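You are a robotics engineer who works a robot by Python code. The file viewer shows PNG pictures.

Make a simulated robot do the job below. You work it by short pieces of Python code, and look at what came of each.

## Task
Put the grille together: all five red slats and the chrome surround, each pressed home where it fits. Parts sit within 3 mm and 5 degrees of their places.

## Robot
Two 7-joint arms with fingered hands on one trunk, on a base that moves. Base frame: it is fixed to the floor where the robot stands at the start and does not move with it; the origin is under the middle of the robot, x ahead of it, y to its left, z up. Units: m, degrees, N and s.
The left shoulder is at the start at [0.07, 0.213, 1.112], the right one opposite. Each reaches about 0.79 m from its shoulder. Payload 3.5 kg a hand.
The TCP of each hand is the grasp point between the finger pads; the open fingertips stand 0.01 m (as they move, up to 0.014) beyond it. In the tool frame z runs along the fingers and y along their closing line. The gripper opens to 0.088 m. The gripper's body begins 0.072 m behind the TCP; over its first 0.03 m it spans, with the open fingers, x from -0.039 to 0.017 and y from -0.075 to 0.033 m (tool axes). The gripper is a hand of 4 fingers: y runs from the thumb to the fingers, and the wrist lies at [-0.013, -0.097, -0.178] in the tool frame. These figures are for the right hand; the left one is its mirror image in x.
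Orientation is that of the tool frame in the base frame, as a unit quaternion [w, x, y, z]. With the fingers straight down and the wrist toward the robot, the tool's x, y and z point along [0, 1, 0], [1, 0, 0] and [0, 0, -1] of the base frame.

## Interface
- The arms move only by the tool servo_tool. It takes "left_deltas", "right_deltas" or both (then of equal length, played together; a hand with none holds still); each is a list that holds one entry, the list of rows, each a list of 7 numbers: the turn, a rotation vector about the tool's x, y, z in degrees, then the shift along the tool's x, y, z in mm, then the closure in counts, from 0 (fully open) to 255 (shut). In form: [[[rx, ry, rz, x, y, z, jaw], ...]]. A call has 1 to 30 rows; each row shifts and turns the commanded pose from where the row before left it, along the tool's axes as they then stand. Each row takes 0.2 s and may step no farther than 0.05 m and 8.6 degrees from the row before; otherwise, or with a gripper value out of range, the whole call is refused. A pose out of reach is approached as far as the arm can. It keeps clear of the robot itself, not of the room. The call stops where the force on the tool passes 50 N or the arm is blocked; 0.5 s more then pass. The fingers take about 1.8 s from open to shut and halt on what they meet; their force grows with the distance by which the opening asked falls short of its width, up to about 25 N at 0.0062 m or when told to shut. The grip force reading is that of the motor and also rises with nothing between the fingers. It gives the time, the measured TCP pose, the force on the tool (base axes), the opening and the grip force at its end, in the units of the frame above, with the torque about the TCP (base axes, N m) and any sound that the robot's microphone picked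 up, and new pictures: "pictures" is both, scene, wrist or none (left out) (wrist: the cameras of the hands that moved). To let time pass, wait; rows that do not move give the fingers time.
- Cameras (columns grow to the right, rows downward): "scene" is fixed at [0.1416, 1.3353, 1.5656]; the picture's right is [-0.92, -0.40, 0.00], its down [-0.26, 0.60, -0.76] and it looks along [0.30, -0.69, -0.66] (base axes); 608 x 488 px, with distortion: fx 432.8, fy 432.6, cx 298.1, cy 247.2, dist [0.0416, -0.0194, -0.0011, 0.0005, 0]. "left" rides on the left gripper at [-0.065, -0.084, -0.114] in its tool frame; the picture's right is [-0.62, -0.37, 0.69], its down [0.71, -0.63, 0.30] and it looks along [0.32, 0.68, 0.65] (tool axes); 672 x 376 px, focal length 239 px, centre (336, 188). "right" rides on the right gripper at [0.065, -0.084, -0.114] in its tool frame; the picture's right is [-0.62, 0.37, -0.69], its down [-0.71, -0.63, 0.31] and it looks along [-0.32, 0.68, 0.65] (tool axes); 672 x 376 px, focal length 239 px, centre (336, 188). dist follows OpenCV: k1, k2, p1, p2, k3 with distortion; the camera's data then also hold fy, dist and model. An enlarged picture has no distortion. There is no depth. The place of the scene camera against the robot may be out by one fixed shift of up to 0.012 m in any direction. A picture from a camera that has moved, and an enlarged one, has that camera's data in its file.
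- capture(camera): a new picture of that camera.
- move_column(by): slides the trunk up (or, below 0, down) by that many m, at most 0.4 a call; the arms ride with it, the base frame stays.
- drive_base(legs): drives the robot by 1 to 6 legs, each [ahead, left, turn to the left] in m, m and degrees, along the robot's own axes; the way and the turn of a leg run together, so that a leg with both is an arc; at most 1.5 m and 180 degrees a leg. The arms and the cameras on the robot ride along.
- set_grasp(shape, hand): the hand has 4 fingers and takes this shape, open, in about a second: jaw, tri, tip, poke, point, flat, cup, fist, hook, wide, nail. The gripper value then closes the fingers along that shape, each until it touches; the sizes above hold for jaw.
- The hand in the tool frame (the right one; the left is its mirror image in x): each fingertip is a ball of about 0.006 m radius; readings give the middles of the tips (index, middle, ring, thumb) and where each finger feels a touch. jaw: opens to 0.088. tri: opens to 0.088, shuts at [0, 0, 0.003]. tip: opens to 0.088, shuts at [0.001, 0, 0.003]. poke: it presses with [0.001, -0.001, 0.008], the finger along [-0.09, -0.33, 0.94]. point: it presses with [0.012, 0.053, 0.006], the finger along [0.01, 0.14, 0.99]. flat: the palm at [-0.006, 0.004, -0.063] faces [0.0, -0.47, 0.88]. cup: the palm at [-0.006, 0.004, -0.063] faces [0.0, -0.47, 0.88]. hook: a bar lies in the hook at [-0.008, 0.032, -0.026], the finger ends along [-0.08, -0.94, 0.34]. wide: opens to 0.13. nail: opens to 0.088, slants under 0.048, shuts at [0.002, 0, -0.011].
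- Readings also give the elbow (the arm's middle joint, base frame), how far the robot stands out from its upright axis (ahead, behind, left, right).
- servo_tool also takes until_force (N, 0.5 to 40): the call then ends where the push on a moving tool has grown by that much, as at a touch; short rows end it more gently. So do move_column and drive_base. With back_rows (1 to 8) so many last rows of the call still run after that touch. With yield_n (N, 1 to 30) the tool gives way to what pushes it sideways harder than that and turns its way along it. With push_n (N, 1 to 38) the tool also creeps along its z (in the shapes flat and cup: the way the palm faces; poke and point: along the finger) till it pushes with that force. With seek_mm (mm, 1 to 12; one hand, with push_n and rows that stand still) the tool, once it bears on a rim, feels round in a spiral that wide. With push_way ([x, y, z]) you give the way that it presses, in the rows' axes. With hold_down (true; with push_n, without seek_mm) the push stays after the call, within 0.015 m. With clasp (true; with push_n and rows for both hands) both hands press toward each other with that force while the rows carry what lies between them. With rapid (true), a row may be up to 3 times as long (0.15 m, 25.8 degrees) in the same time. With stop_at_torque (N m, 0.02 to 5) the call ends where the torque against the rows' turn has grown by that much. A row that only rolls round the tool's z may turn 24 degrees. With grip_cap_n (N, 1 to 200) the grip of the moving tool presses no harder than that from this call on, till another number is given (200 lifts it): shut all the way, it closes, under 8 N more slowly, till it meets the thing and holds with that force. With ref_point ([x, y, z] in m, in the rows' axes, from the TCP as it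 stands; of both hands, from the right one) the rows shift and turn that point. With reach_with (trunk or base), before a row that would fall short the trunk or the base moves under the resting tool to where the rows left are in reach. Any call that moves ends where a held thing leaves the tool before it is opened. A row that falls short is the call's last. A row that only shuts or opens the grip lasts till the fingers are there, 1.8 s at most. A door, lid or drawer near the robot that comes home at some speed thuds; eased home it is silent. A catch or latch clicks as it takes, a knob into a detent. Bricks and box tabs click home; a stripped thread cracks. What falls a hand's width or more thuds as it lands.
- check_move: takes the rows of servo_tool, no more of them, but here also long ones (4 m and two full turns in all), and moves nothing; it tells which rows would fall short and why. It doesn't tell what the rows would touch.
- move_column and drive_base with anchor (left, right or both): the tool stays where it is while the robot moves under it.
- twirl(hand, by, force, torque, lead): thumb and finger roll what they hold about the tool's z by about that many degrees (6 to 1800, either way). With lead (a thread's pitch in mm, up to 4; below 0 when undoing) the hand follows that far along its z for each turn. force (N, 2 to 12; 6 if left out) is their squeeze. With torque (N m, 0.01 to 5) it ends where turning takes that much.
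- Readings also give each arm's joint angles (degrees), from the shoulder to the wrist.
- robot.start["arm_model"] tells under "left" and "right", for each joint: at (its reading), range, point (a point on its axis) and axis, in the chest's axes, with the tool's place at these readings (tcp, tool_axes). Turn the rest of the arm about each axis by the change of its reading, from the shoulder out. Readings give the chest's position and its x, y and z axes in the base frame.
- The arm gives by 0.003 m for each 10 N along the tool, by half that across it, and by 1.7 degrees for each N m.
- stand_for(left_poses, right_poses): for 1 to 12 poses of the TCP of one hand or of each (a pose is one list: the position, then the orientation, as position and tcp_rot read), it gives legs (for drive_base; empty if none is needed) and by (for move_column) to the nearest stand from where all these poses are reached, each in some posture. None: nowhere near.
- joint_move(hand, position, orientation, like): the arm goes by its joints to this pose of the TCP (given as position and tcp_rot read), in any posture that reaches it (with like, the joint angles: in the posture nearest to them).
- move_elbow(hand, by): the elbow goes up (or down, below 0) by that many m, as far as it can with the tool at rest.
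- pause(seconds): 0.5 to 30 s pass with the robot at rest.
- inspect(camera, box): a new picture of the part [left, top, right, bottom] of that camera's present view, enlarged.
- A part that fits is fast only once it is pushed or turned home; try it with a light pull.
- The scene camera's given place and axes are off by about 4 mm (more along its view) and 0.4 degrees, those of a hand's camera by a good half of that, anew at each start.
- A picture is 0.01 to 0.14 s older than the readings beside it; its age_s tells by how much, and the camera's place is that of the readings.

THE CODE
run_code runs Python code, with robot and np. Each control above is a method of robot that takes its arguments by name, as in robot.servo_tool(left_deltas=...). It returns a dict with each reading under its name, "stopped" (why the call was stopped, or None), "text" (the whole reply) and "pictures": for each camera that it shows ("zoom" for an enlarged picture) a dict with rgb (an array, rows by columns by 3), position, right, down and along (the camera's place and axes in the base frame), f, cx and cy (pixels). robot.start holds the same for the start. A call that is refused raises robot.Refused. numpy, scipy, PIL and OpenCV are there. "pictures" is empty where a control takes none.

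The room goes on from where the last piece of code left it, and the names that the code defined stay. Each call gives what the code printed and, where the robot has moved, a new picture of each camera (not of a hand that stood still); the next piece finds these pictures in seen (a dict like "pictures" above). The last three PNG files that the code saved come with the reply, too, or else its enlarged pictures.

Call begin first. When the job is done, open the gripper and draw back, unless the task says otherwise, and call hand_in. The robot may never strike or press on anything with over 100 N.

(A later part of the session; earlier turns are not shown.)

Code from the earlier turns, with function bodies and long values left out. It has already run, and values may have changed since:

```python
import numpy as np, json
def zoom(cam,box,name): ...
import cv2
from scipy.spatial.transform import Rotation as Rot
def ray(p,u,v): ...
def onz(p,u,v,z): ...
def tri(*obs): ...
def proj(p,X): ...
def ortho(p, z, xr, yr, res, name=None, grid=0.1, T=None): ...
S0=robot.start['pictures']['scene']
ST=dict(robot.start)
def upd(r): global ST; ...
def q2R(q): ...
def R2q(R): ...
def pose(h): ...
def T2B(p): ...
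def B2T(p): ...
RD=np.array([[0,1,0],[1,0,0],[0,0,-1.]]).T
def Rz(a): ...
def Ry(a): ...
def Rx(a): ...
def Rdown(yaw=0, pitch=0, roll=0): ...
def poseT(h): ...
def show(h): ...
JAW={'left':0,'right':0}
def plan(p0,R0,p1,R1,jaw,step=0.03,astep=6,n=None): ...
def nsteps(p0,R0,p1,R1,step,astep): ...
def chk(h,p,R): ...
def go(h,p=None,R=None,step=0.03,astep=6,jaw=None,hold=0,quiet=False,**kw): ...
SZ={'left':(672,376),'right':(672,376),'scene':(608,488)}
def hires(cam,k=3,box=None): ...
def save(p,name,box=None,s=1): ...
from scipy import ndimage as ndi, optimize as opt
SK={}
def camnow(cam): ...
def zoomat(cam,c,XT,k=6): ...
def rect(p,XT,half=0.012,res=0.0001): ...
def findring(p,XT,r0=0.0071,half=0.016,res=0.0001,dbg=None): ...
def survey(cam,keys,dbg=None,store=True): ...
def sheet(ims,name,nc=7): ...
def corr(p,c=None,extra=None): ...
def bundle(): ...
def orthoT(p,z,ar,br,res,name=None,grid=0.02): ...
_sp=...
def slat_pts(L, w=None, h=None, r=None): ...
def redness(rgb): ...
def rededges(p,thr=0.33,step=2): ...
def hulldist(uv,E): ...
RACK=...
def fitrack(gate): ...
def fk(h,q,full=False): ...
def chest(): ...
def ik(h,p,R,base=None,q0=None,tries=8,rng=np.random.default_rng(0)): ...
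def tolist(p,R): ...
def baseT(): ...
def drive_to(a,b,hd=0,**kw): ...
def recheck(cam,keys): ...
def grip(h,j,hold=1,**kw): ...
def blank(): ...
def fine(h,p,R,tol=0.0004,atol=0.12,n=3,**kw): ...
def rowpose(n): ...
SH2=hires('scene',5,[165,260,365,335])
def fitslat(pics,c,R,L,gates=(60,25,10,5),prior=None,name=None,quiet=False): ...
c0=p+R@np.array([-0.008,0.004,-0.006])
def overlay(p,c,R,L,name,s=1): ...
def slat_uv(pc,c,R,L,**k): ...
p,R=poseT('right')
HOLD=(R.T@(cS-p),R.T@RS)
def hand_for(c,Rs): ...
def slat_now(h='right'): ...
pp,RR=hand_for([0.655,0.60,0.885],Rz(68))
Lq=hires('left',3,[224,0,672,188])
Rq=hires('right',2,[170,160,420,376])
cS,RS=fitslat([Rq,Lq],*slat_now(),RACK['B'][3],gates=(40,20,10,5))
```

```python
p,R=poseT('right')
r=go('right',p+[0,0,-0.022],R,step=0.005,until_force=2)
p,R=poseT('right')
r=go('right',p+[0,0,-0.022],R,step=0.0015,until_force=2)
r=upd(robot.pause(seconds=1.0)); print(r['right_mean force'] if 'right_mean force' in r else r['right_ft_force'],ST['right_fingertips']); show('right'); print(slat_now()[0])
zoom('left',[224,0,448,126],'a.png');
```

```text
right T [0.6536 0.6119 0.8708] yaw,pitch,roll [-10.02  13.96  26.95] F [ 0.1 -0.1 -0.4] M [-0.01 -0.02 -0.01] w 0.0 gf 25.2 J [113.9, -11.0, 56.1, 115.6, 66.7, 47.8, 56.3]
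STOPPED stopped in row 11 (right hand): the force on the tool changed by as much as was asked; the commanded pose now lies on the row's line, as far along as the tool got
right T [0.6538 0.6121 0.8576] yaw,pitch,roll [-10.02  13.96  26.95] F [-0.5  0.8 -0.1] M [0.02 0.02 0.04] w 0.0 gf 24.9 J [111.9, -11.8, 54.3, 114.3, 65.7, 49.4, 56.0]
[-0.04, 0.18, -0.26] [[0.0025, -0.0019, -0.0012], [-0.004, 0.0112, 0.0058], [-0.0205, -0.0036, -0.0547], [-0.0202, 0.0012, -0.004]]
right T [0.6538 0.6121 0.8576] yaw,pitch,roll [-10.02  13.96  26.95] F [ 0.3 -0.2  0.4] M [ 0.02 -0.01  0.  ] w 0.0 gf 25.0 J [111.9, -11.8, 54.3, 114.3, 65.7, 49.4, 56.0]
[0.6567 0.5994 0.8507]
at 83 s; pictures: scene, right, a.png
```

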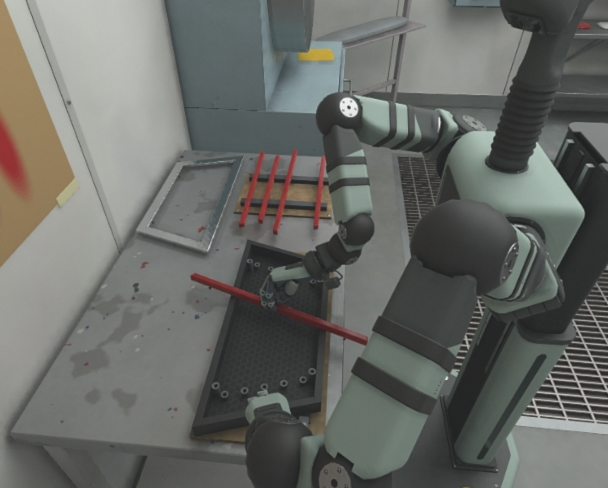

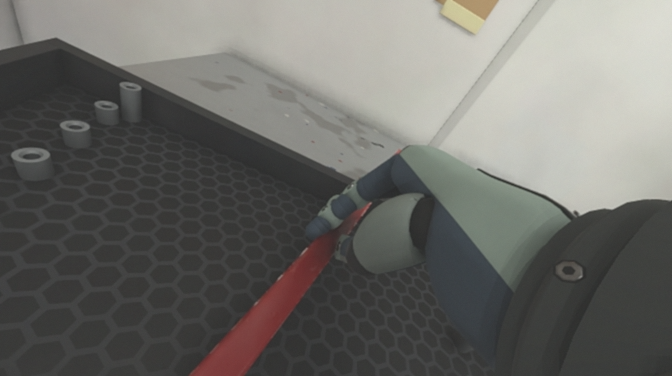

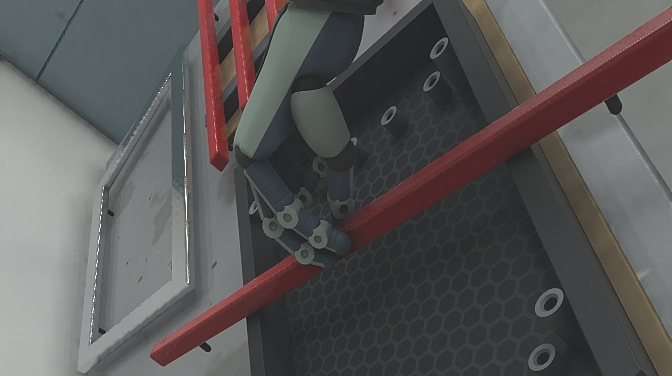

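```python
def nudge(h,d,hold=3,**kw):
    p,R=poseT(h); s=R.T@np.array(d)*1000; n=max(1,int(np.ceil(np.linalg.norm(s)/kw.pop('step',2))))
    rows=[[0,0,0]+[float(v) for v in s/n]+[JAW[h]]]*n+[[0,0,0,0,0,0,JAW[h]]]*hold
    r=upd(robot.servo_tool(**{h+'_deltas':[rows]},**kw))
    mf=r.get(h+'_mean force'); print(h,poseT(h)[0],'meanF',None if mf is None else B2T(mf).round(2),'M',B2T(r[h+'_moment']).round(2),r['stopped'],snd(r))
    return r
def snd(r): return [l for l in r['text'].split('\n') if any(w in l for w in('sound','click','thud','heard','felt'))]
r=nudge('right',[0,0,-0.001])
r=grip('right',255,hold=2,grip_cap_n=4)
r=grip('right',235,hold=2)
r=grip('right',215,hold=2)
zoom('left',[224,0,448,126],'a.png');
```

```text
right [0.6541 0.6121 0.8564] meanF [ 0.34 -0.73  1.85] M [-0.04  0.    0.  ] None []
right jaw 255 w 0.0 gf 4.8 tips [[7.0, 2.0, 2.0], [-5.5, 15.2, 7.2], [-20.5, -3.6, -54.7], [-16.8, -2.0, -0.4]] {'right_touch': [[0.0025, 0.0019, -0.0012], [-0.0063, 0.0147, 0.0053], None, [-0.0142, 0.0003, 0.0001]]} None
right jaw 235 w 0.0085 gf 4.1 tips [[6.5, 8.2, 2.7], [-6.0, 17.4, 5.1], [-21.3, -5.1, -50.1], [-10.6, -12.9, 2.8]] {'right_touch': [None, [-0.0086, 0.015, 0.0045], None, [-0.0069, -0.0093, 0.0034]]} None
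right jaw 215 w 0.0156 gf 0.0 tips [[7.2, 11.0, 3.7], [-7.6, 21.1, 5.2], [-21.3, -5.1, -50.1], [-9.6, -14.6, 1.9]] {'right_touch': [None, [-0.0099, 0.0181, 0.0032], None, [-0.006, -0.0125, 0.0043]]} None
at 89 s; pictures: scene, right, a.png
```

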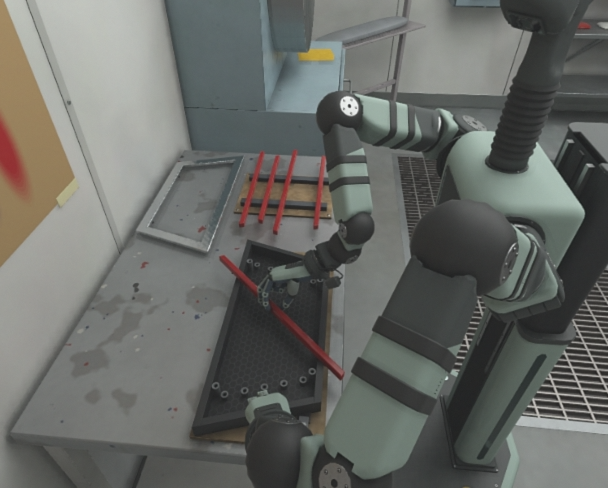

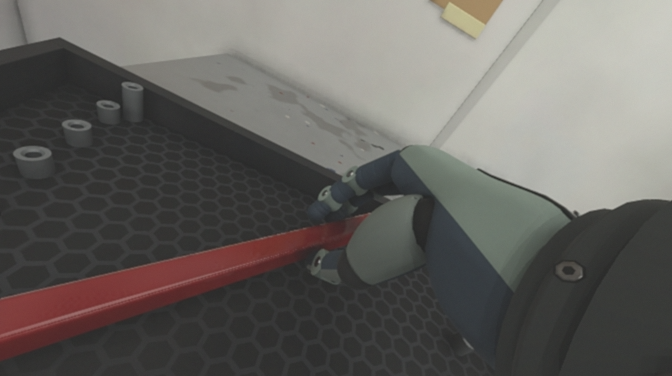

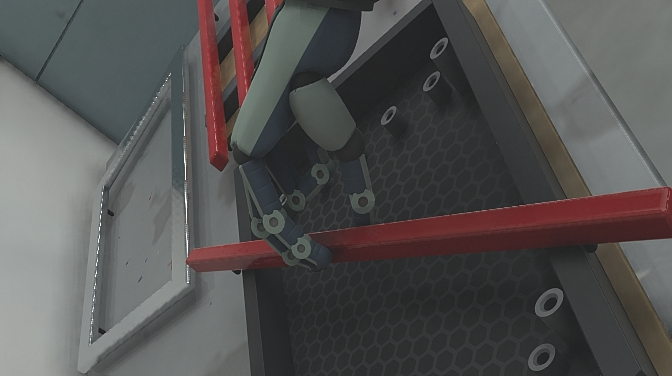

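```python
for j in (195,170,130): r=grip('right',j,hold=1)
zoom('left',[224,0,448,126],'a.png');
```

```text
right jaw 195 w 0.0221 gf 3.9 tips [[6.7, 13.3, 2.8], [-7.0, 20.6, 4.0], [-20.7, -6.2, -50.5], [-3.0, -17.6, 2.2]] {'right_touch': [None, [-0.0091, 0.0191, 0.0017], None, [-0.001, -0.0148, 0.0041]]} None
right jaw 170 w 0.0312 gf 0.0 tips [[6.4, 20.4, 2.3], [-7.1, 21.7, 2.8], [-21.2, -5.3, -46.5], [-1.3, -22.2, 2.1]] {'right_touch': [None, [-0.0105, 0.0196, 0.0006], None, [0.0001, -0.0206, 0.0045]]} None
right jaw 130 w 0.0435 gf 0.0 tips [[6.9, 27.0, 2.6], [-8.0, 28.3, 2.4], [-20.4, -6.1, -46.3], [-0.3, -28.5, 3.4]] {} None
at 93 s; pictures: scene, right, a.png
```

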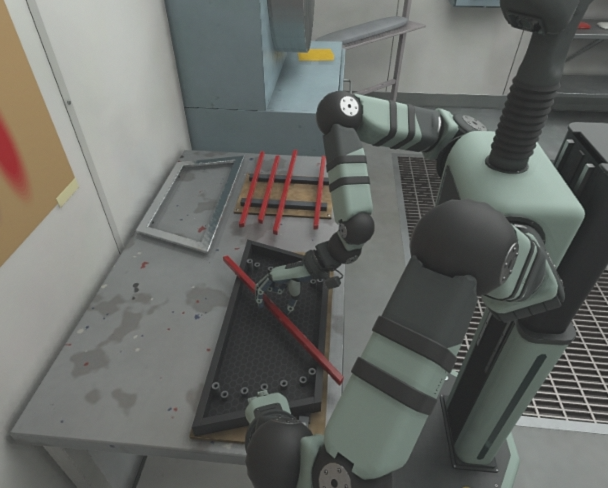

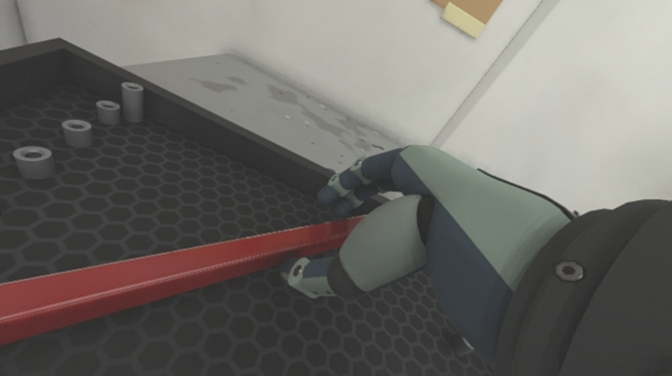

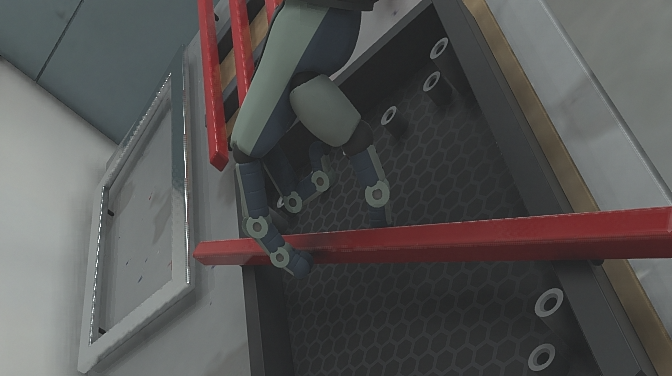

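```python
r=grip('right',60,hold=1)
p,R=poseT('right')
go('right',p+[0,-0.01,0.06],R,step=0.008,until_force=3)
go('right',[0.63,0.52,0.95],Rdown(10))
go('left',[0.60,0.98,1.0],Rdown(-40))
Lq=hires('left',3,[224,0,672,188]); Rq=hires('right',2,[0,0,400,376]); SH2=hires('scene',5,[210,245,355,395])
cS,RS=fitslat([SH2,Rq,Lq],[0.655,0.615,0.852],Rz(36),RACK['B'][3],gates=(80,40,20,10,5))
overlay(SH2,cS,RS,RACK['B'][3],'a.png');overlay(Rq,cS,RS,RACK['B'][3],'b.png')
```

```text
right jaw 60 w 0.0665 gf 0.0 tips [[6.1, 38.7, 3.0], [-8.3, 40.5, 2.8], [-20.4, -6.1, -46.3], [-1.0, -39.4, 3.0]] {} None
right T [0.6528 0.6014 0.9165] yaw,pitch,roll [-10.06  14.2   26.86] F [-0.3  0.2  0.4] M [ 0.    0.01 -0.03] w 0.0665 gf 0.1 J [121.0, -6.5, 60.4, 120.9, 67.7, 42.6, 56.0]
right T [0.6311 0.5207 0.9489] yaw,pitch,roll [10.15 -0.14  0.45] F [ 0.2 -0.1 -0.8] M [-0.02 -0.03  0.01] w 0.0665 gf 0.0 J [131.6, 11.3, 64.3, 124.3, 60.3, 11.6, 11.1]
left T [0.5993 0.9788 1.0006] yaw,pitch,roll [-40.17   0.06  -0.32] F [ 0.4 -0.5 -0.3] M [ 0.01 -0.04  0.03] w 0.0878 gf 0.1 J [155.1, 24.8, -55.5, 98.5, -59.6, -36.3, -57.4]
slat [0.6492 0.6134 0.851 ] yaw,tilt(left end up),roll [42.4  -0.05  1.52] res 0.55 [634, 721, 430]
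at 101 s; pictures: scene, right, left, a.png, b.png
```

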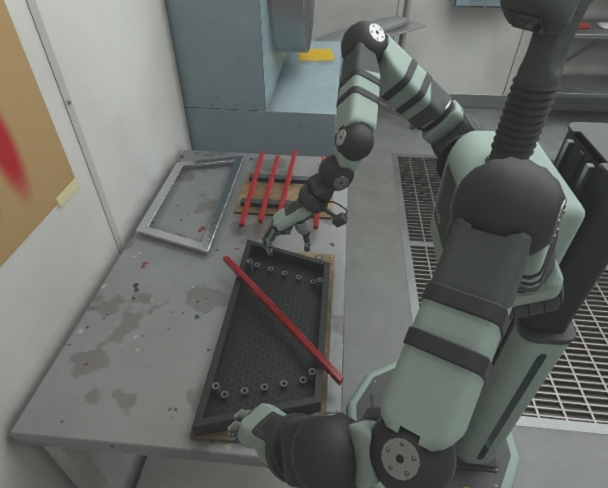

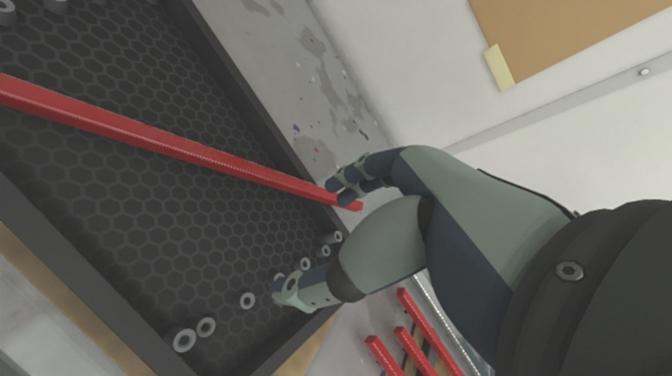

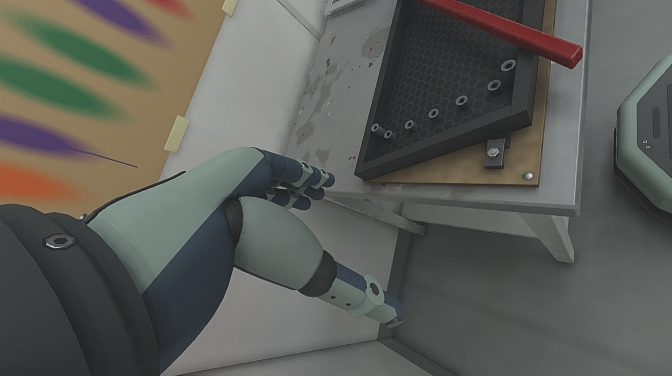

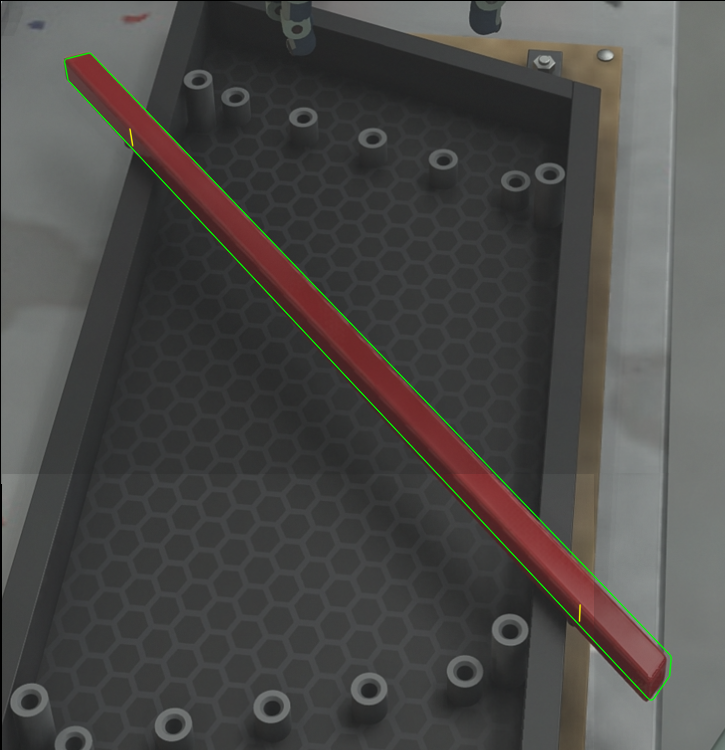

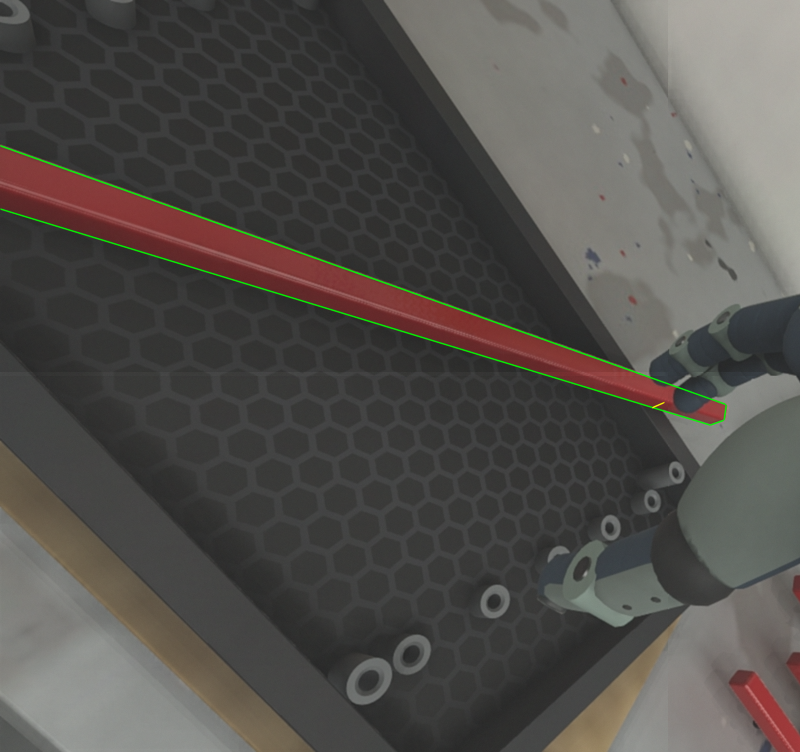

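```python
upd(robot.set_grasp(shape='jaw',hand='right')); r=grip('right',150,hold=0)
def grasp_pose(c,Rs,flip=False,xo=-0.004):
    yaw=Rot.from_matrix(Rs).as_euler('ZXY',degrees=True)[0]+(180 if flip else 0)
    R=Rdown(yaw); return np.array(c)-R@np.array([xo,0,0.0025]),R
pp,RR=grasp_pose(cS,RS)
print(chk('right',pp+[0,0,0.05],RR).split('\n')[0]); print(chk('right',pp,RR).split('\n')[0])
```

```text
right jaw 150 w 0.036 gf 0.0 tips [[4.8, 24.0, 3.2], [-9.2, 24.3, 2.7], [-22.8, 24.6, 1.6], [-0.1, -25.2, 3.2]] {} None
every row is in reach
every row is in reach
at 103 s; pictures: scene, right
```

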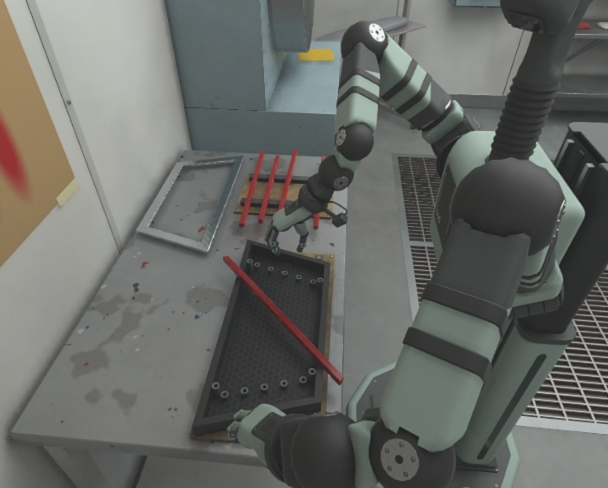

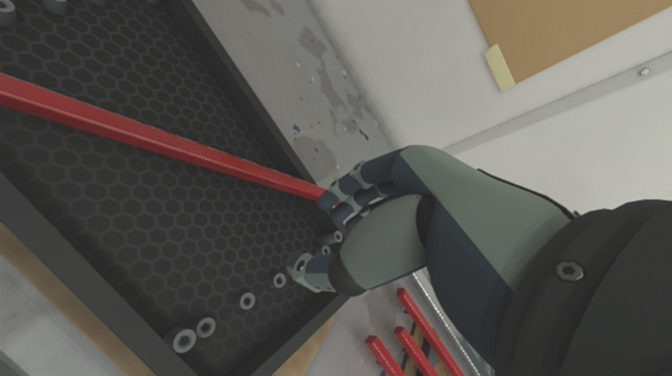

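```python
go('right',pp+[0,0,0.06],RR)
go('right',pp+[0,0,0.015],RR,step=0.01,hold=1)
go('right',pp,RR,step=0.005,hold=1)
r=grip('right',255,hold=3,grip_cap_n=7); show('right')
for i in range(2):
    r=upd(robot.pause(seconds=3)); print((np.array(r['right_fingertips'])*1000).round(1).tolist(),r['right_grip_force'],r['right_grip_width'])
zoom('right',[200,150,440,340],'a.png');
```

```text
right T [0.6449 0.615  0.9124] yaw,pitch,roll [42.2  -0.02 -0.36] F [-0.5 -0.2  1.4] M [-0.04  0.01  0.  ] w 0.0362 gf 0.0 J [120.4, 6.4, 63.2, 108.6, 40.6, 10.9, -29.4]
right T [0.6479 0.616  0.8675] yaw,pitch,roll [42.45 -0.    0.  ] F [-0.2  0.2 -0.2] M [ 0.01  0.04 -0.01] w 0.0362 gf 0.1 J [114.9, 4.7, 59.2, 107.0, 36.5, 16.0, -32.0]
right T [0.6464 0.617  0.8546] yaw,pitch,roll [42.45 -0.    0.  ] F [-0.4 -0.3  0. ] M [-0.01  0.03 -0.01] w 0.0362 gf 0.0 J [113.3, 4.1, 58.1, 106.8, 35.5, 17.7, -32.4]
right jaw 255 w 0.008 gf 7.1 tips [[4.4, 9.0, 3.1], [-9.3, 9.2, 2.8], [-22.6, 9.5, 0.3], [0.2, -12.9, 3.1]] {'right_touch': [[0.0045, 0.0046, 0.005], [-0.0101, 0.0051, 0.0034], [-0.0228, 0.005, -0.0002], [0.0005, -0.0095, 0.0026]]} None
right T [0.6464 0.617  0.8548] yaw,pitch,roll [42.45 -0.    0.  ] F [0.7 0.4 1.4] M [ 0.01 -0.01 -0.01] w 0.008 gf 7.1 J [113.3, 4.1, 58.1, 106.8, 35.5, 17.7, -32.4]
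[[5.2, 8.6, 3.0], [-9.7, 9.4, 3.1], [-23.3, 9.4, 0.1], [0.3, -13.2, 2.6]] 7.6 0.0085
[[4.6, 8.1, 3.4], [-9.5, 9.1, 3.0], [-23.3, 9.4, 0.1], [0.3, -13.2, 2.6]] 7.2 0.0092
at 116 s; pictures: scene, right, a.png
```

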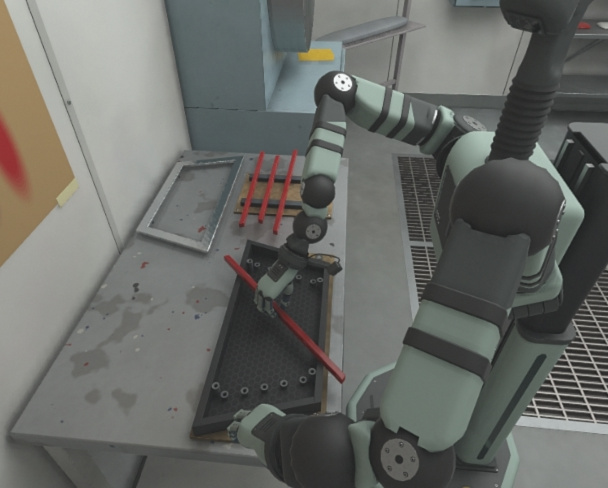

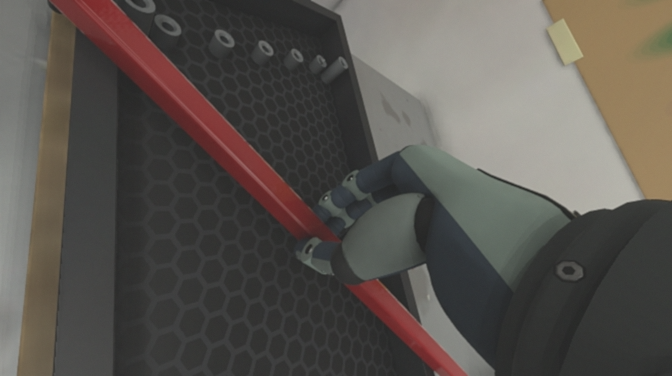

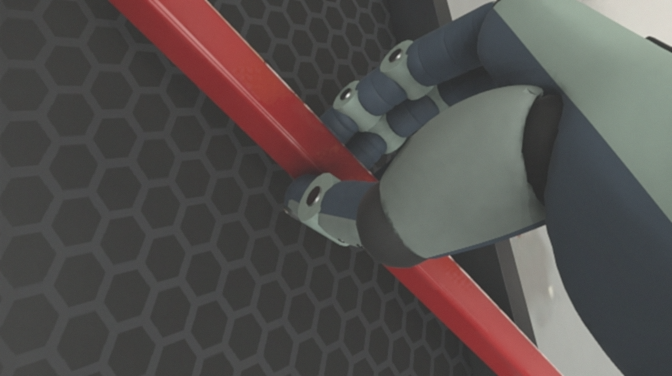

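```python
def tips(h='right'): print('tips',(np.array(ST[h+'_fingertips'])*1000).round(1).tolist(),ST[h+'_grip_force'])
p,R=poseT('right'); HOLD=(R.T@(cS-p),R.T@RS)
go('right',p+[0,0,0.03],R,step=0.006,hold=2); tips()
r=upd(robot.pause(seconds=4)); tips()
c,y,s=rowpose(4)
pp,RR=hand_for([c[0],c[1],0.882],Rz(y)); RR=Rdown(y)
go('right',pp,RR,step=0.008,astep=3,hold=2); tips()
go('left',[0.60,0.95,0.96],Rdown(-40))
LB=RACK['B'][3]
def look3(L,left=True,gates=(40,20,10,5),h='right'):
    global Lq,Rq,Sq,HOLD
    c0,R0=slat_now(h)
    def box(cam,m=8):
        pc=corr(camnow(cam)) if cam!='scene' else corr(dict(S0,cam='scene'))
        uv=slat_uv(pc,c0,R0,L); W,H=SZ[cam]
        P=T2B(np.array([c0+R0@[0,t,0] for t in np.linspace(-L/2,L/2,60)])); P=P[(P-pc['position'])@pc['along']>0.03]
        uv=proj(pc,P); uv=uv[(uv[:,0]>0)&(uv[:,0]<W)&(uv[:,1]>0)&(uv[:,1]<H)]
        return None if len(uv)<3 else [*(uv.min(0)-m),*(uv.max(0)+m)]
    pics=[]
    Sq=hires('scene',6,box('scene',12)); pics.append(Sq)
    Rq=hires('right',2,box('right',30)); pics.append(Rq)
    if left:
        Lq=hires('left',4,box('left',20)); pics.append(Lq)
    c,R=fitslat(pics,c0,R0,L,gates=gates)
    p,Rh=poseT(h); HOLD=(Rh.T@(c-p),Rh.T@R)
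    print('in hand',HOLD[0]*1000,Rot.from_matrix(RD@HOLD[1]).as_euler('ZXY',degrees=True).round(2))
    return c,R
cS,RS=look3(LB)
overlay(Lq,cS,RS,LB,'a.png');overlay(Sq,cS,RS,LB,'b.png')
```

```text
right T [0.6466 0.616  0.8848] yaw,pitch,roll [42.34  0.11  0.03] F [-0.3  1.4 -0.1] M [-0.02  0.02 -0.03] w 0.0099 gf 6.8 J [117.5, 5.1, 60.2, 107.9, 37.4, 14.0, -30.6]
tips [[5.4, 8.6, 2.9], [-9.5, 9.1, 3.0], [-22.5, 8.9, -1.3], [0.6, -12.3, 2.2]] 6.8
tips [[5.4, 8.6, 2.9], [-9.5, 9.1, 3.0], [-22.5, 8.9, -1.3], [0.7, -13.7, 2.2]] 7.4
right T [0.6837 0.6294 0.8851] yaw,pitch,roll [-1.01 -0.41 -0.02] F [ 0.4  0.2 -1.2] M [ 0.04  0.04 -0.01] w 0.0093 gf 6.9 J [116.0, -14.4, 63.8, 87.9, 66.8, 9.4, 13.6]
tips [[5.4, 8.6, 2.9], [-8.7, 7.6, 2.8], [-22.5, 8.9, -1.3], [-0.2, -14.2, 2.7]] 6.9
left T [0.6005 0.9513 0.9618] yaw,pitch,roll [-39.86  -0.06   0.32] F [-0.2  0.2 -0.6] M [ 0.02  0.03 -0.01] w 0.0878 gf 0.1 J [150.7, 21.8, -53.7, 107.0, -57.3, -27.1, -63.1]
slat [0.6818 0.624  0.8828] yaw,tilt(left end up),roll [-3.74  0.69  2.02] res 0.63 [648, 695, 573]
in hand [-5.4299 -1.8073  2.502 ] [-2.82  0.8   1.52]
at 126 s; pictures: scene, right, left, a.png, b.png
```

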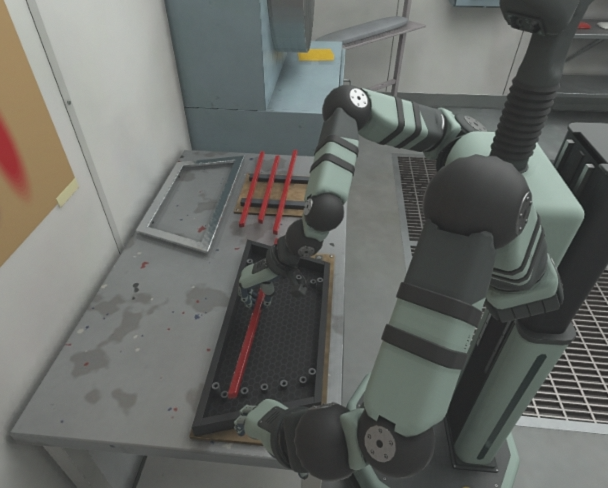

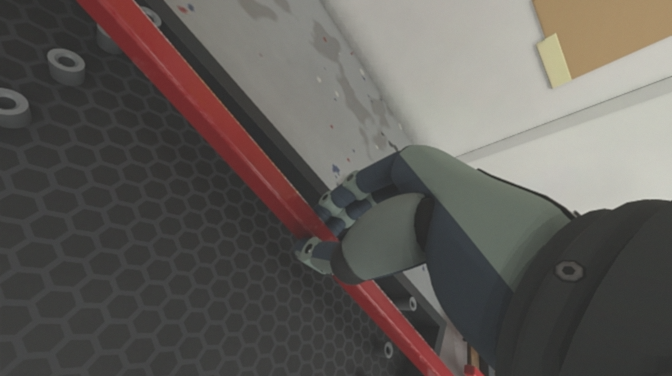

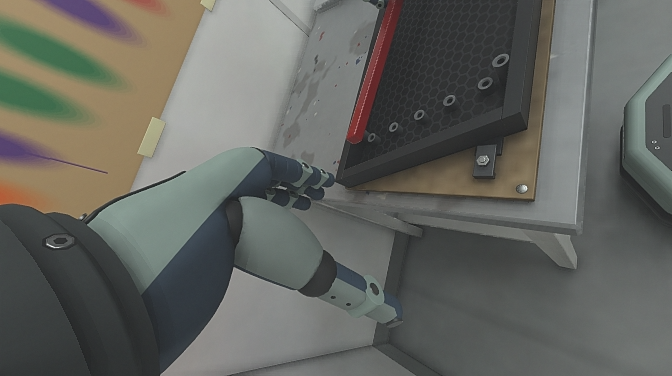

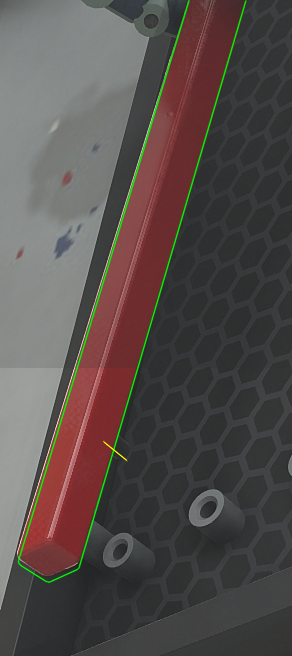

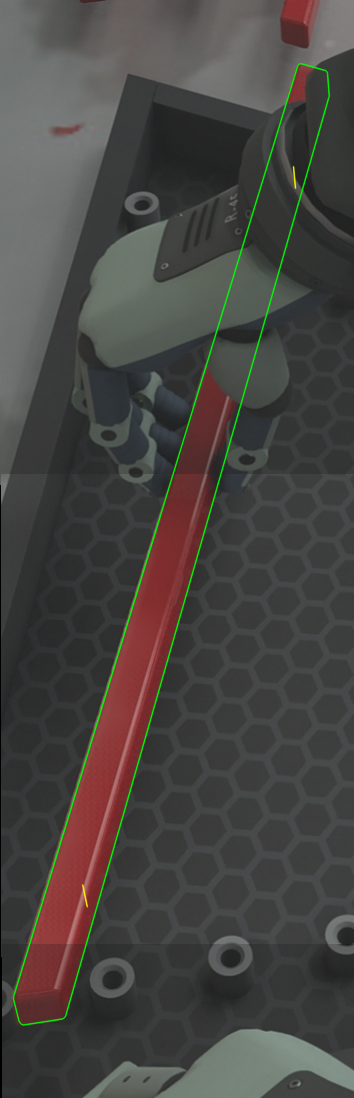

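```python
_corr=corr
def corr(p,c=None,extra=None):
    if extra is None and 'extra' in p: extra=p['extra']
    return _corr(p,c,extra)
def refine(p,keys=None,sp=0.001,sa=0.15,verbose=True):
    p.pop('extra',None); pc=corr(p); H,W=p['rgb'].shape[:2]; ob=[]
    for n in keys or SK:
        X=T2B(SK[n])
        if (X-pc['position'])@pc['along']<0.05: continue
        u,v=proj(pc,X)
        if not(8<u<W-8 and 8<v<H-8): continue
        Xf,r,q=findring(pc,SK[n],r0=0.007,half=0.0125)
        if q<0.07 and abs(r-7.0)<0.15 and np.linalg.norm(Xf-SK[n])<0.0045: ob.append((n,proj(pc,T2B(Xf)),Xf-SK[n]))
    if not ob: 
        print(p['cam'],'no rings'); return p
    def f(x):
        e=np.r_[x[:3]*sp,np.radians(x[3:]*sa)]; q=_corr(p,None,e)
        return np.concatenate([(onz(q,*uv,SK[n][2])-T2B(SK[n]))[:2]/0.00015 for n,uv,_ in ob]+[x])
    s=opt.least_squares(f,np.zeros(6),loss='soft_l1',f_scale=2)
    p['extra']=np.r_[s.x[:3]*sp,np.radians(s.x[3:]*sa)]
    if verbose: print(p['cam'],[n for n,_,_ in ob],'mean off',(np.mean([d for _,_,d in ob],0)[:2]*1000).round(2),'x',s.x.round(1),'res %.2f'%(np.sqrt(np.mean(s.fun[:-6]**2))*0.15))
    return p
def inhand_edges():
    p=robot.capture(camera='right')['pictures']['right']; rd=redness(cv2.GaussianBlur(p['rgb'],(0,0),0.8))>0.33
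    out=[]
    for v in (10,100,300,365):
        xs=np.where(rd[v,(0 if v<200 else 330):(330 if v<200 else 455)])[0]; out.append((int(xs.min()),int(xs.max())) if len(xs) else None)
    return out
for i in range(3):
    print(inhand_edges()); r=upd(robot.pause(seconds=5))
print(inhand_edges()); tips()
blank()
```

```text
[(85, 140), (169, 218), (25, 58), (84, 115)]
[(79, 136), (166, 215), (27, 59), (88, 118)]
[(84, 138), (168, 217), (26, 58), (85, 115)]
[(82, 137), (167, 216), (26, 59), (87, 118)]
tips [[4.7, 9.1, 3.8], [-9.1, 9.3, 2.5], [-22.5, 8.9, -1.3], [1.1, -12.7, 2.8]] 7.3
at 141 s; pictures: scene, n.png
```

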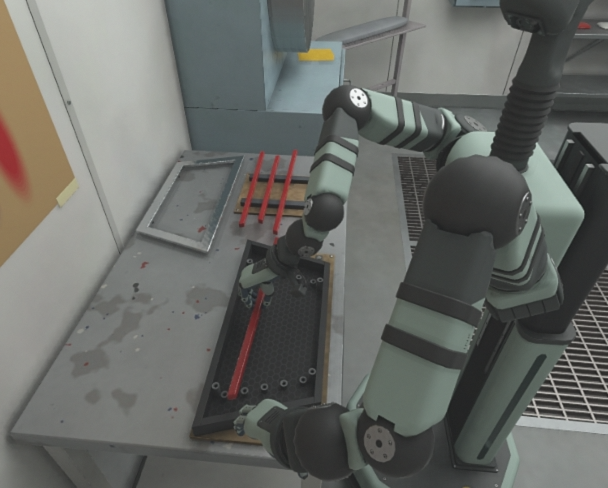

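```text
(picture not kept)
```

```python
def wob():
    r=robot.capture(camera='right'); p=r['pictures']['right']; rd=redness(cv2.GaussianBlur(p['rgb'],(0,0),1.0))
    w=np.clip((rd-0.2)/0.2,0,1)
    a=w[5:25,:330]; b=w[345:365,330:455]
    return round(float((a*np.arange(330)).sum()/a.sum()),1),round(float((b*np.arange(125)).sum()/b.sum()),1)
for i in range(10):
    r=upd(robot.pause(seconds=0.5)); print(r['time_s'],wob(),r['right_grip_force'],r['right_grip_width'])
for i in range(4):
    r=robot.capture(camera='scene'); print(r.get('time_s'),wob())
blank()
```

```text
141.7 (113.7, 92.7) 6.8 0.0072
142.2 (113.7, 92.7) 6.8 0.0072
142.7 (113.7, 92.7) 7.2 0.0072
143.2 (103.3, 96.9) 7.2 0.0061
143.7 (103.0, 97.1) 6.5 0.0061
144.2 (103.0, 97.1) 6.7 0.0061
144.7 (103.0, 97.1) 7.1 0.0061
145.2 (109.6, 94.2) 6.9 0.007
145.8 (109.4, 94.3) 6.6 0.007
146.3 (109.4, 94.3) 7.5 0.007
None (109.4, 94.3)
None (109.4, 94.3)
None (109.4, 94.3)
None (109.4, 94.3)
at 146 s; pictures: scene, n.png
```

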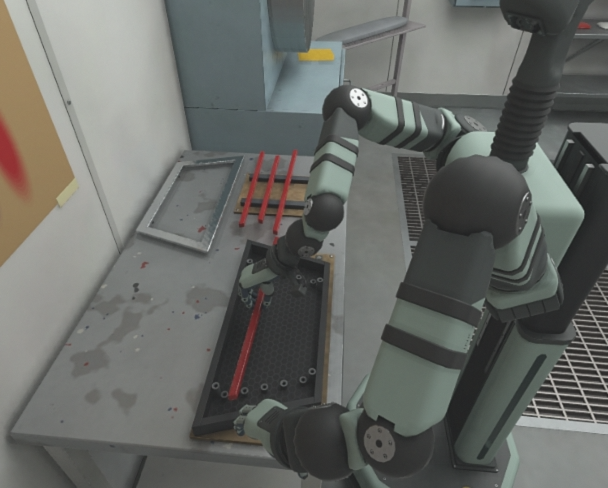

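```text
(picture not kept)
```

```python
for cap in (10,13):
    r=grip('right',255,hold=2,grip_cap_n=cap)
    o=[]
    for i in range(8):
        r=upd(robot.pause(seconds=1.0)); o.append((wob(),r['right_grip_force'],r['right_grip_width']))
    print(cap,o); tips()
blank()
```

```text
right jaw 255 w 0.0077 gf 9.8 tips [[4.7, 9.1, 3.8], [-10.5, 8.9, 3.1], [-22.5, 8.9, -1.3], [0.3, -12.8, 2.3]] {'right_touch': [[0.0049, 0.0049, 0.0036], [-0.0083, 0.0041, 0.0031], None, [-0.0006, -0.009, 0.003]]} None
10 [((113.3, 92.6), 9.9, 0.0076), ((113.2, 92.6), 9.7, 0.0076), ((113.2, 92.6), 9.8, 0.0076), ((107.1, 96.0), 10.3, 0.0076), ((106.8, 96.1), 10.1, 0.0076), ((107.1, 96.0), 10.5, 0.0079), ((108.1, 95.3), 9.6, 0.008), ((108.1, 95.3), 9.8, 0.008)]
tips [[5.4, 8.7, 3.5], [-8.6, 8.2, 3.9], [-22.5, 8.9, -1.3], [-0.9, -12.8, 3.1]] 9.8
right jaw 255 w 0.0075 gf 12.9 tips [[6.0, 8.9, 3.1], [-8.6, 8.2, 3.9], [-23.0, 9.2, 0.4], [-0.9, -12.8, 3.1]] {'right_touch': [[0.006, 0.0052, 0.0032], [-0.0088, 0.0044, 0.0027], [-0.0231, 0.0032, -0.0004], [0.0002, -0.0089, 0.0035]]} None
13 [((107.0, 95.3), 13.1, 0.0075), ((107.0, 95.4), 12.9, 0.0075), ((107.9, 94.6), 13.3, 0.0071), ((107.9, 94.6), 12.9, 0.0071), ((108.0, 94.6), 12.7, 0.0071), ((108.0, 94.6), 12.7, 0.0071), ((108.0, 94.6), 13.2, 0.0071), ((115.9, 90.4), 13.2, 0.0069)]
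tips [[4.5, 7.9, 4.3], [-8.6, 8.2, 3.9], [-22.6, 8.3, -1.1], [-0.9, -12.8, 3.1]] 13.2
at 164 s; pictures: scene, n.png
```

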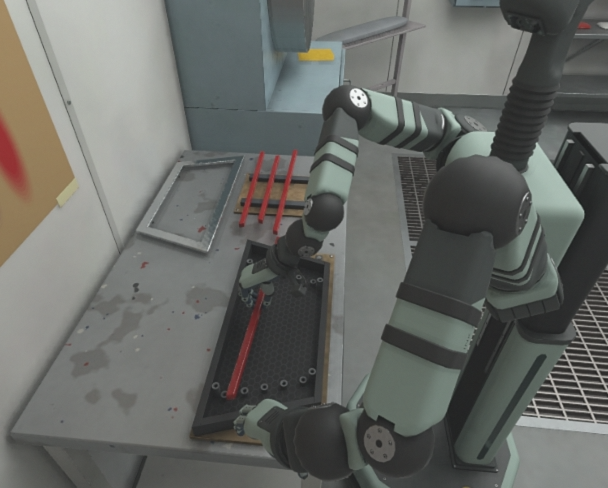

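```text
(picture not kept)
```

```python
r=grip('right',255,hold=1,grip_cap_n=10)
def look3(L,left=True,gates=(40,20,10,5),h='right',scene=True):
    global Lq,Rq,Sq,HOLD
    c0,R0=slat_now(h)
    def box(cam,m=8):
        pc=corr(camnow(cam)) if cam!='scene' else corr(dict(S0,cam='scene'))
        W,H=SZ[cam]
        P=T2B(np.array([c0+R0@[0,t,0] for t in np.linspace(-L/2,L/2,60)])); P=P[(P-pc['position'])@pc['along']>0.03]
        uv=proj(pc,P); uv=uv[(uv[:,0]>0)&(uv[:,0]<W)&(uv[:,1]>0)&(uv[:,1]<H)]
        return None if len(uv)<3 else [*(uv.min(0)-m),*(uv.max(0)+m)]
    pics=[]; w0=wob()
    if scene: Sq=refine(hires('scene',6,box('scene',25))); pics.append(Sq)
    Rq=refine(hires('right',2,[0,0,480,376])); pics.append(Rq)
    if left:
        Lq=refine(hires('left',4,box('left',50))); pics.append(Lq)
    print('wob',w0,wob())
    c,R=fitslat(pics,c0,R0,L,gates=gates)
    p,Rh=poseT(h); HOLD=(Rh.T@(c-p),Rh.T@R)
    print('in hand',HOLD[0]*1000,Rot.from_matrix(RD@HOLD[1]).as_euler('ZXY',degrees=True).round(2))
    return c,R
def pegerr(c,R,n):
    s=rowpose(n)[2]
    for sy,k in((1,'L'),(-1,'R')):
        t=c+R@[0,sy*s/2,-0.0072-PEG]; print(' peg',k,'tip minus socket mm',((t-SK[k+str(n)])*1000).round(1))
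PEG=0.014
c,y,s=rowpose(4)
pp,RR=hand_for([c[0],c[1],0.857],Rz(y))
go('right',pp,RR,step=0.006,astep=2,hold=2)
go('left',[0.62,0.90,0.93],Rdown(-25))
cS,RS=look3(LB); pegerr(cS,RS,4)
def bright(p,g=0.55): 
    q=dict(p); q['rgb']=(255*(p['rgb']/255.)**g).astype(np.uint8); return q
overlay(bright(Lq),cS,RS,LB,'a.png');overlay(bright(Rq),cS,RS,LB,'b.png')
```

```text
right jaw 255 w 0.0075 gf 10.4 tips [[4.6, 8.5, 2.9], [-10.6, 8.0, 3.4], [-22.6, 8.3, -1.1], [1.4, -13.9, 3.8]] {'right_touch': [[0.0049, 0.0049, 0.0026], [-0.0087, 0.004, 0.0028], [-0.0229, 0.0029, -0.0016], [-0.0002, -0.0095, 0.0037]]} None
right T [0.6864 0.6299 0.8591] yaw,pitch,roll [ 2.05  1.19 -0.7 ] F [ 0.4 -0.5 -0.5] M [0.01 0.01 0.  ] w 0.0067 gf 10.2 J [113.3, -15.3, 60.4, 88.2, 63.4, 14.0, 12.1]
left T [0.6195 0.9005 0.929 ] yaw,pitch,roll [-25.13  -0.17   0.15] F [ 0.4 -0.8  0.5] M [0.   0.   0.02] w 0.0877 gf 0.0 J [147.7, 14.0, -46.5, 119.5, -49.1, -7.6, -53.9]
scene ['LTB', 'L5', 'RTB', 'R5'] mean off [ 0.05 -0.01] x [ 0.  -0.2  0.3 -0.1  0.   0.1] res 0.03
right ['L4'] mean off [0.62 1.09] x [-0.1  0.7  0.3 -0.3  0.1 -0.2] res 0.01
left ['LTB', 'L4', 'L3', 'L2'] mean off [-0.7  -1.33] x [-0.4  0.4  1.4 -0.7 -0.2 -0.1] res 0.02
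wob (110.4, 92.4) (110.4, 92.4)
slat [0.6854 0.6238 0.8584] yaw,tilt(left end up),roll [-1.03 -1.46  0.13] res 0.56 [643, 697, 694]
in hand [-5.8413 -1.5504  0.8209] [-3.05 -0.82  1.36]
 peg L tip minus socket mm [ 0.8 -1.   6.1]
 peg R tip minus socket mm [-0.6 -0.9 14.6]
at 167 s; pictures: scene, right, left, a.png, b.png
```

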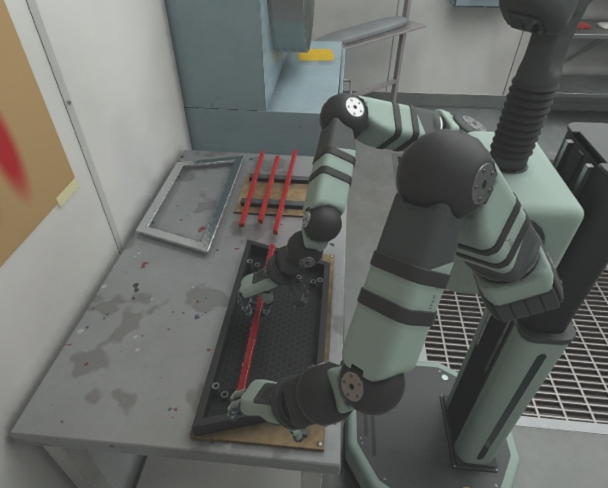

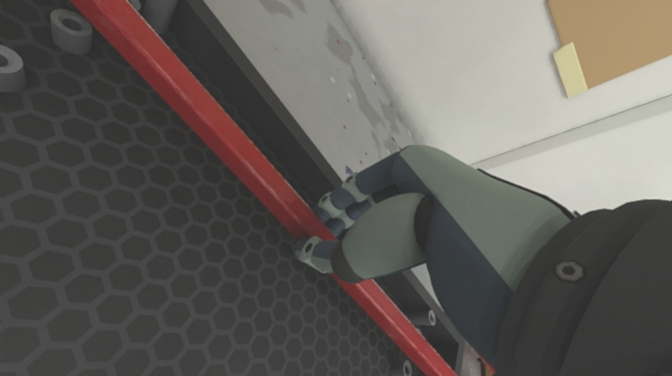

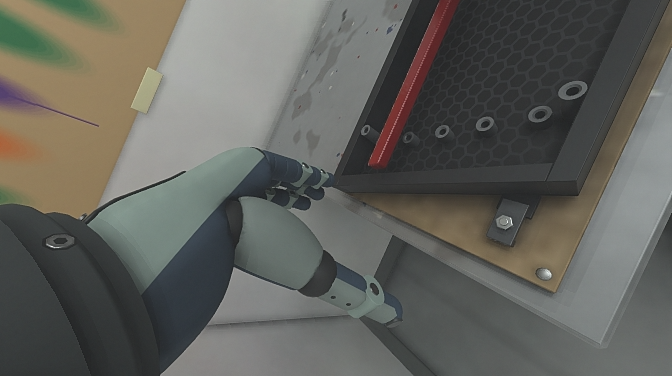

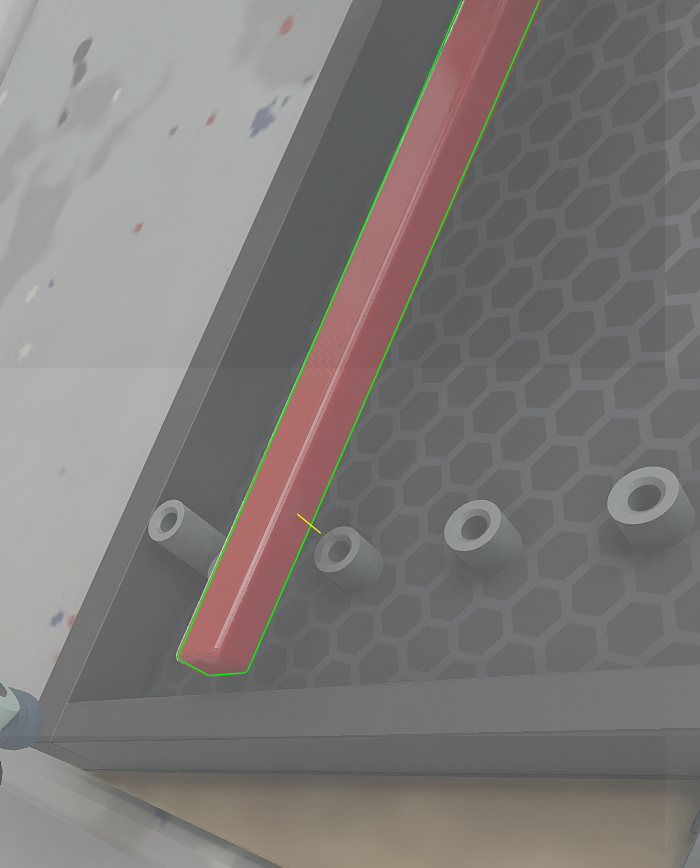

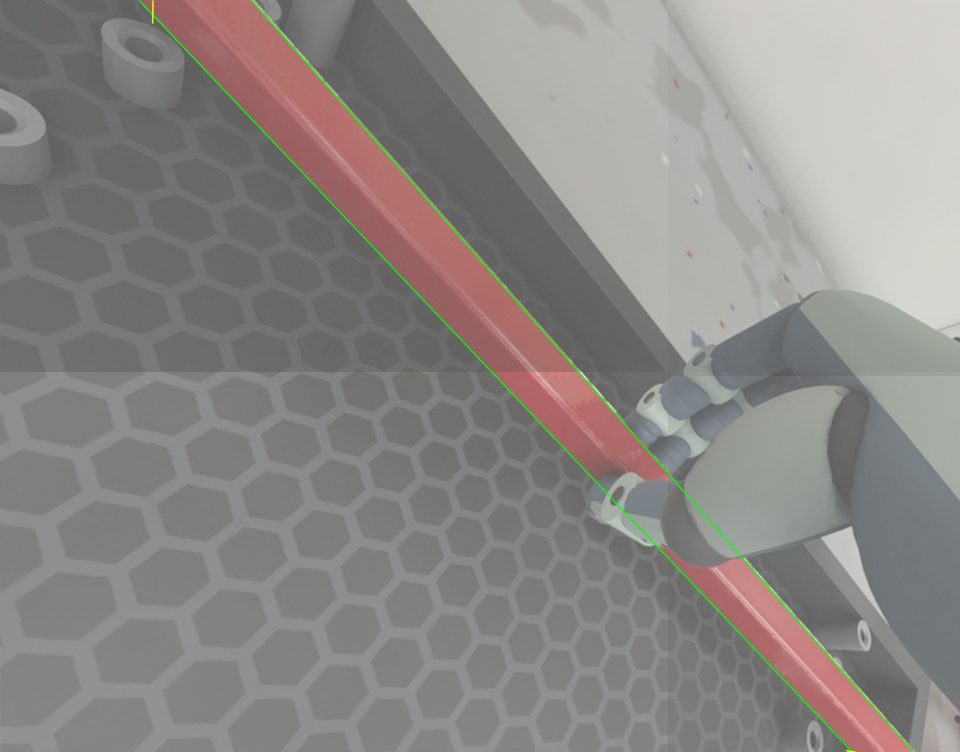

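```python
def align(n,z,step=0.003,**kw):
    c,y,s=rowpose(n); pp,RR=hand_for([c[0],c[1],z],Rz(y))
    return go('right',pp,RR,step=step,astep=1.5,hold=1,**kw)
align(4,0.853)
r=nudge('right',[0,0,-0.004],step=1,hold=3)
r=nudge('right',[0,0,-0.004],step=1,hold=3,until_force=4)
cS,RS=look3(LB,scene=False,gates=(25,10,5)); pegerr(cS,RS,4)
overlay(bright(Lq),cS,RS,LB,'a.png')
```

```text
right T [0.6874 0.6301 0.8529] yaw,pitch,roll [2.36 1.64 0.45] F [ 0.  -0.2 -0.5] M [-0.01  0.    0.  ] w 0.0067 gf 10.0 J [112.6, -14.5, 59.9, 89.3, 61.9, 15.9, 12.5]
right [0.6875 0.6301 0.8501] meanF [ 0.04 -0.   -0.3 ] M [0.01 0.01 0.02] None []
right [0.6864 0.6304 0.8482] meanF [1.47 0.23 2.57] M [-0.04  0.02 -0.01] None []
right no rings
left ['LTB', 'L5', 'L4', 'L3', 'L2'] mean off [-0.45 -1.45] x [-0.4  0.5  1.3 -0.6 -0.2  0. ] res 0.02
wob (117.8, 90.4) (117.8, 90.4)
slat [0.6922 0.623  0.8379] yaw,tilt(left end up),roll [0.18 2.07 9.68] res 0.51 [693, 691]
in hand [-7.7475  5.1929 10.3655] [-2.23  1.4  11.33]
 peg L tip minus socket mm [ 0.6 -0.5 -3.8]
 peg R tip minus socket mm [  6.3  -0.3 -15.9]
at 171 s; pictures: scene, right, a.png
```

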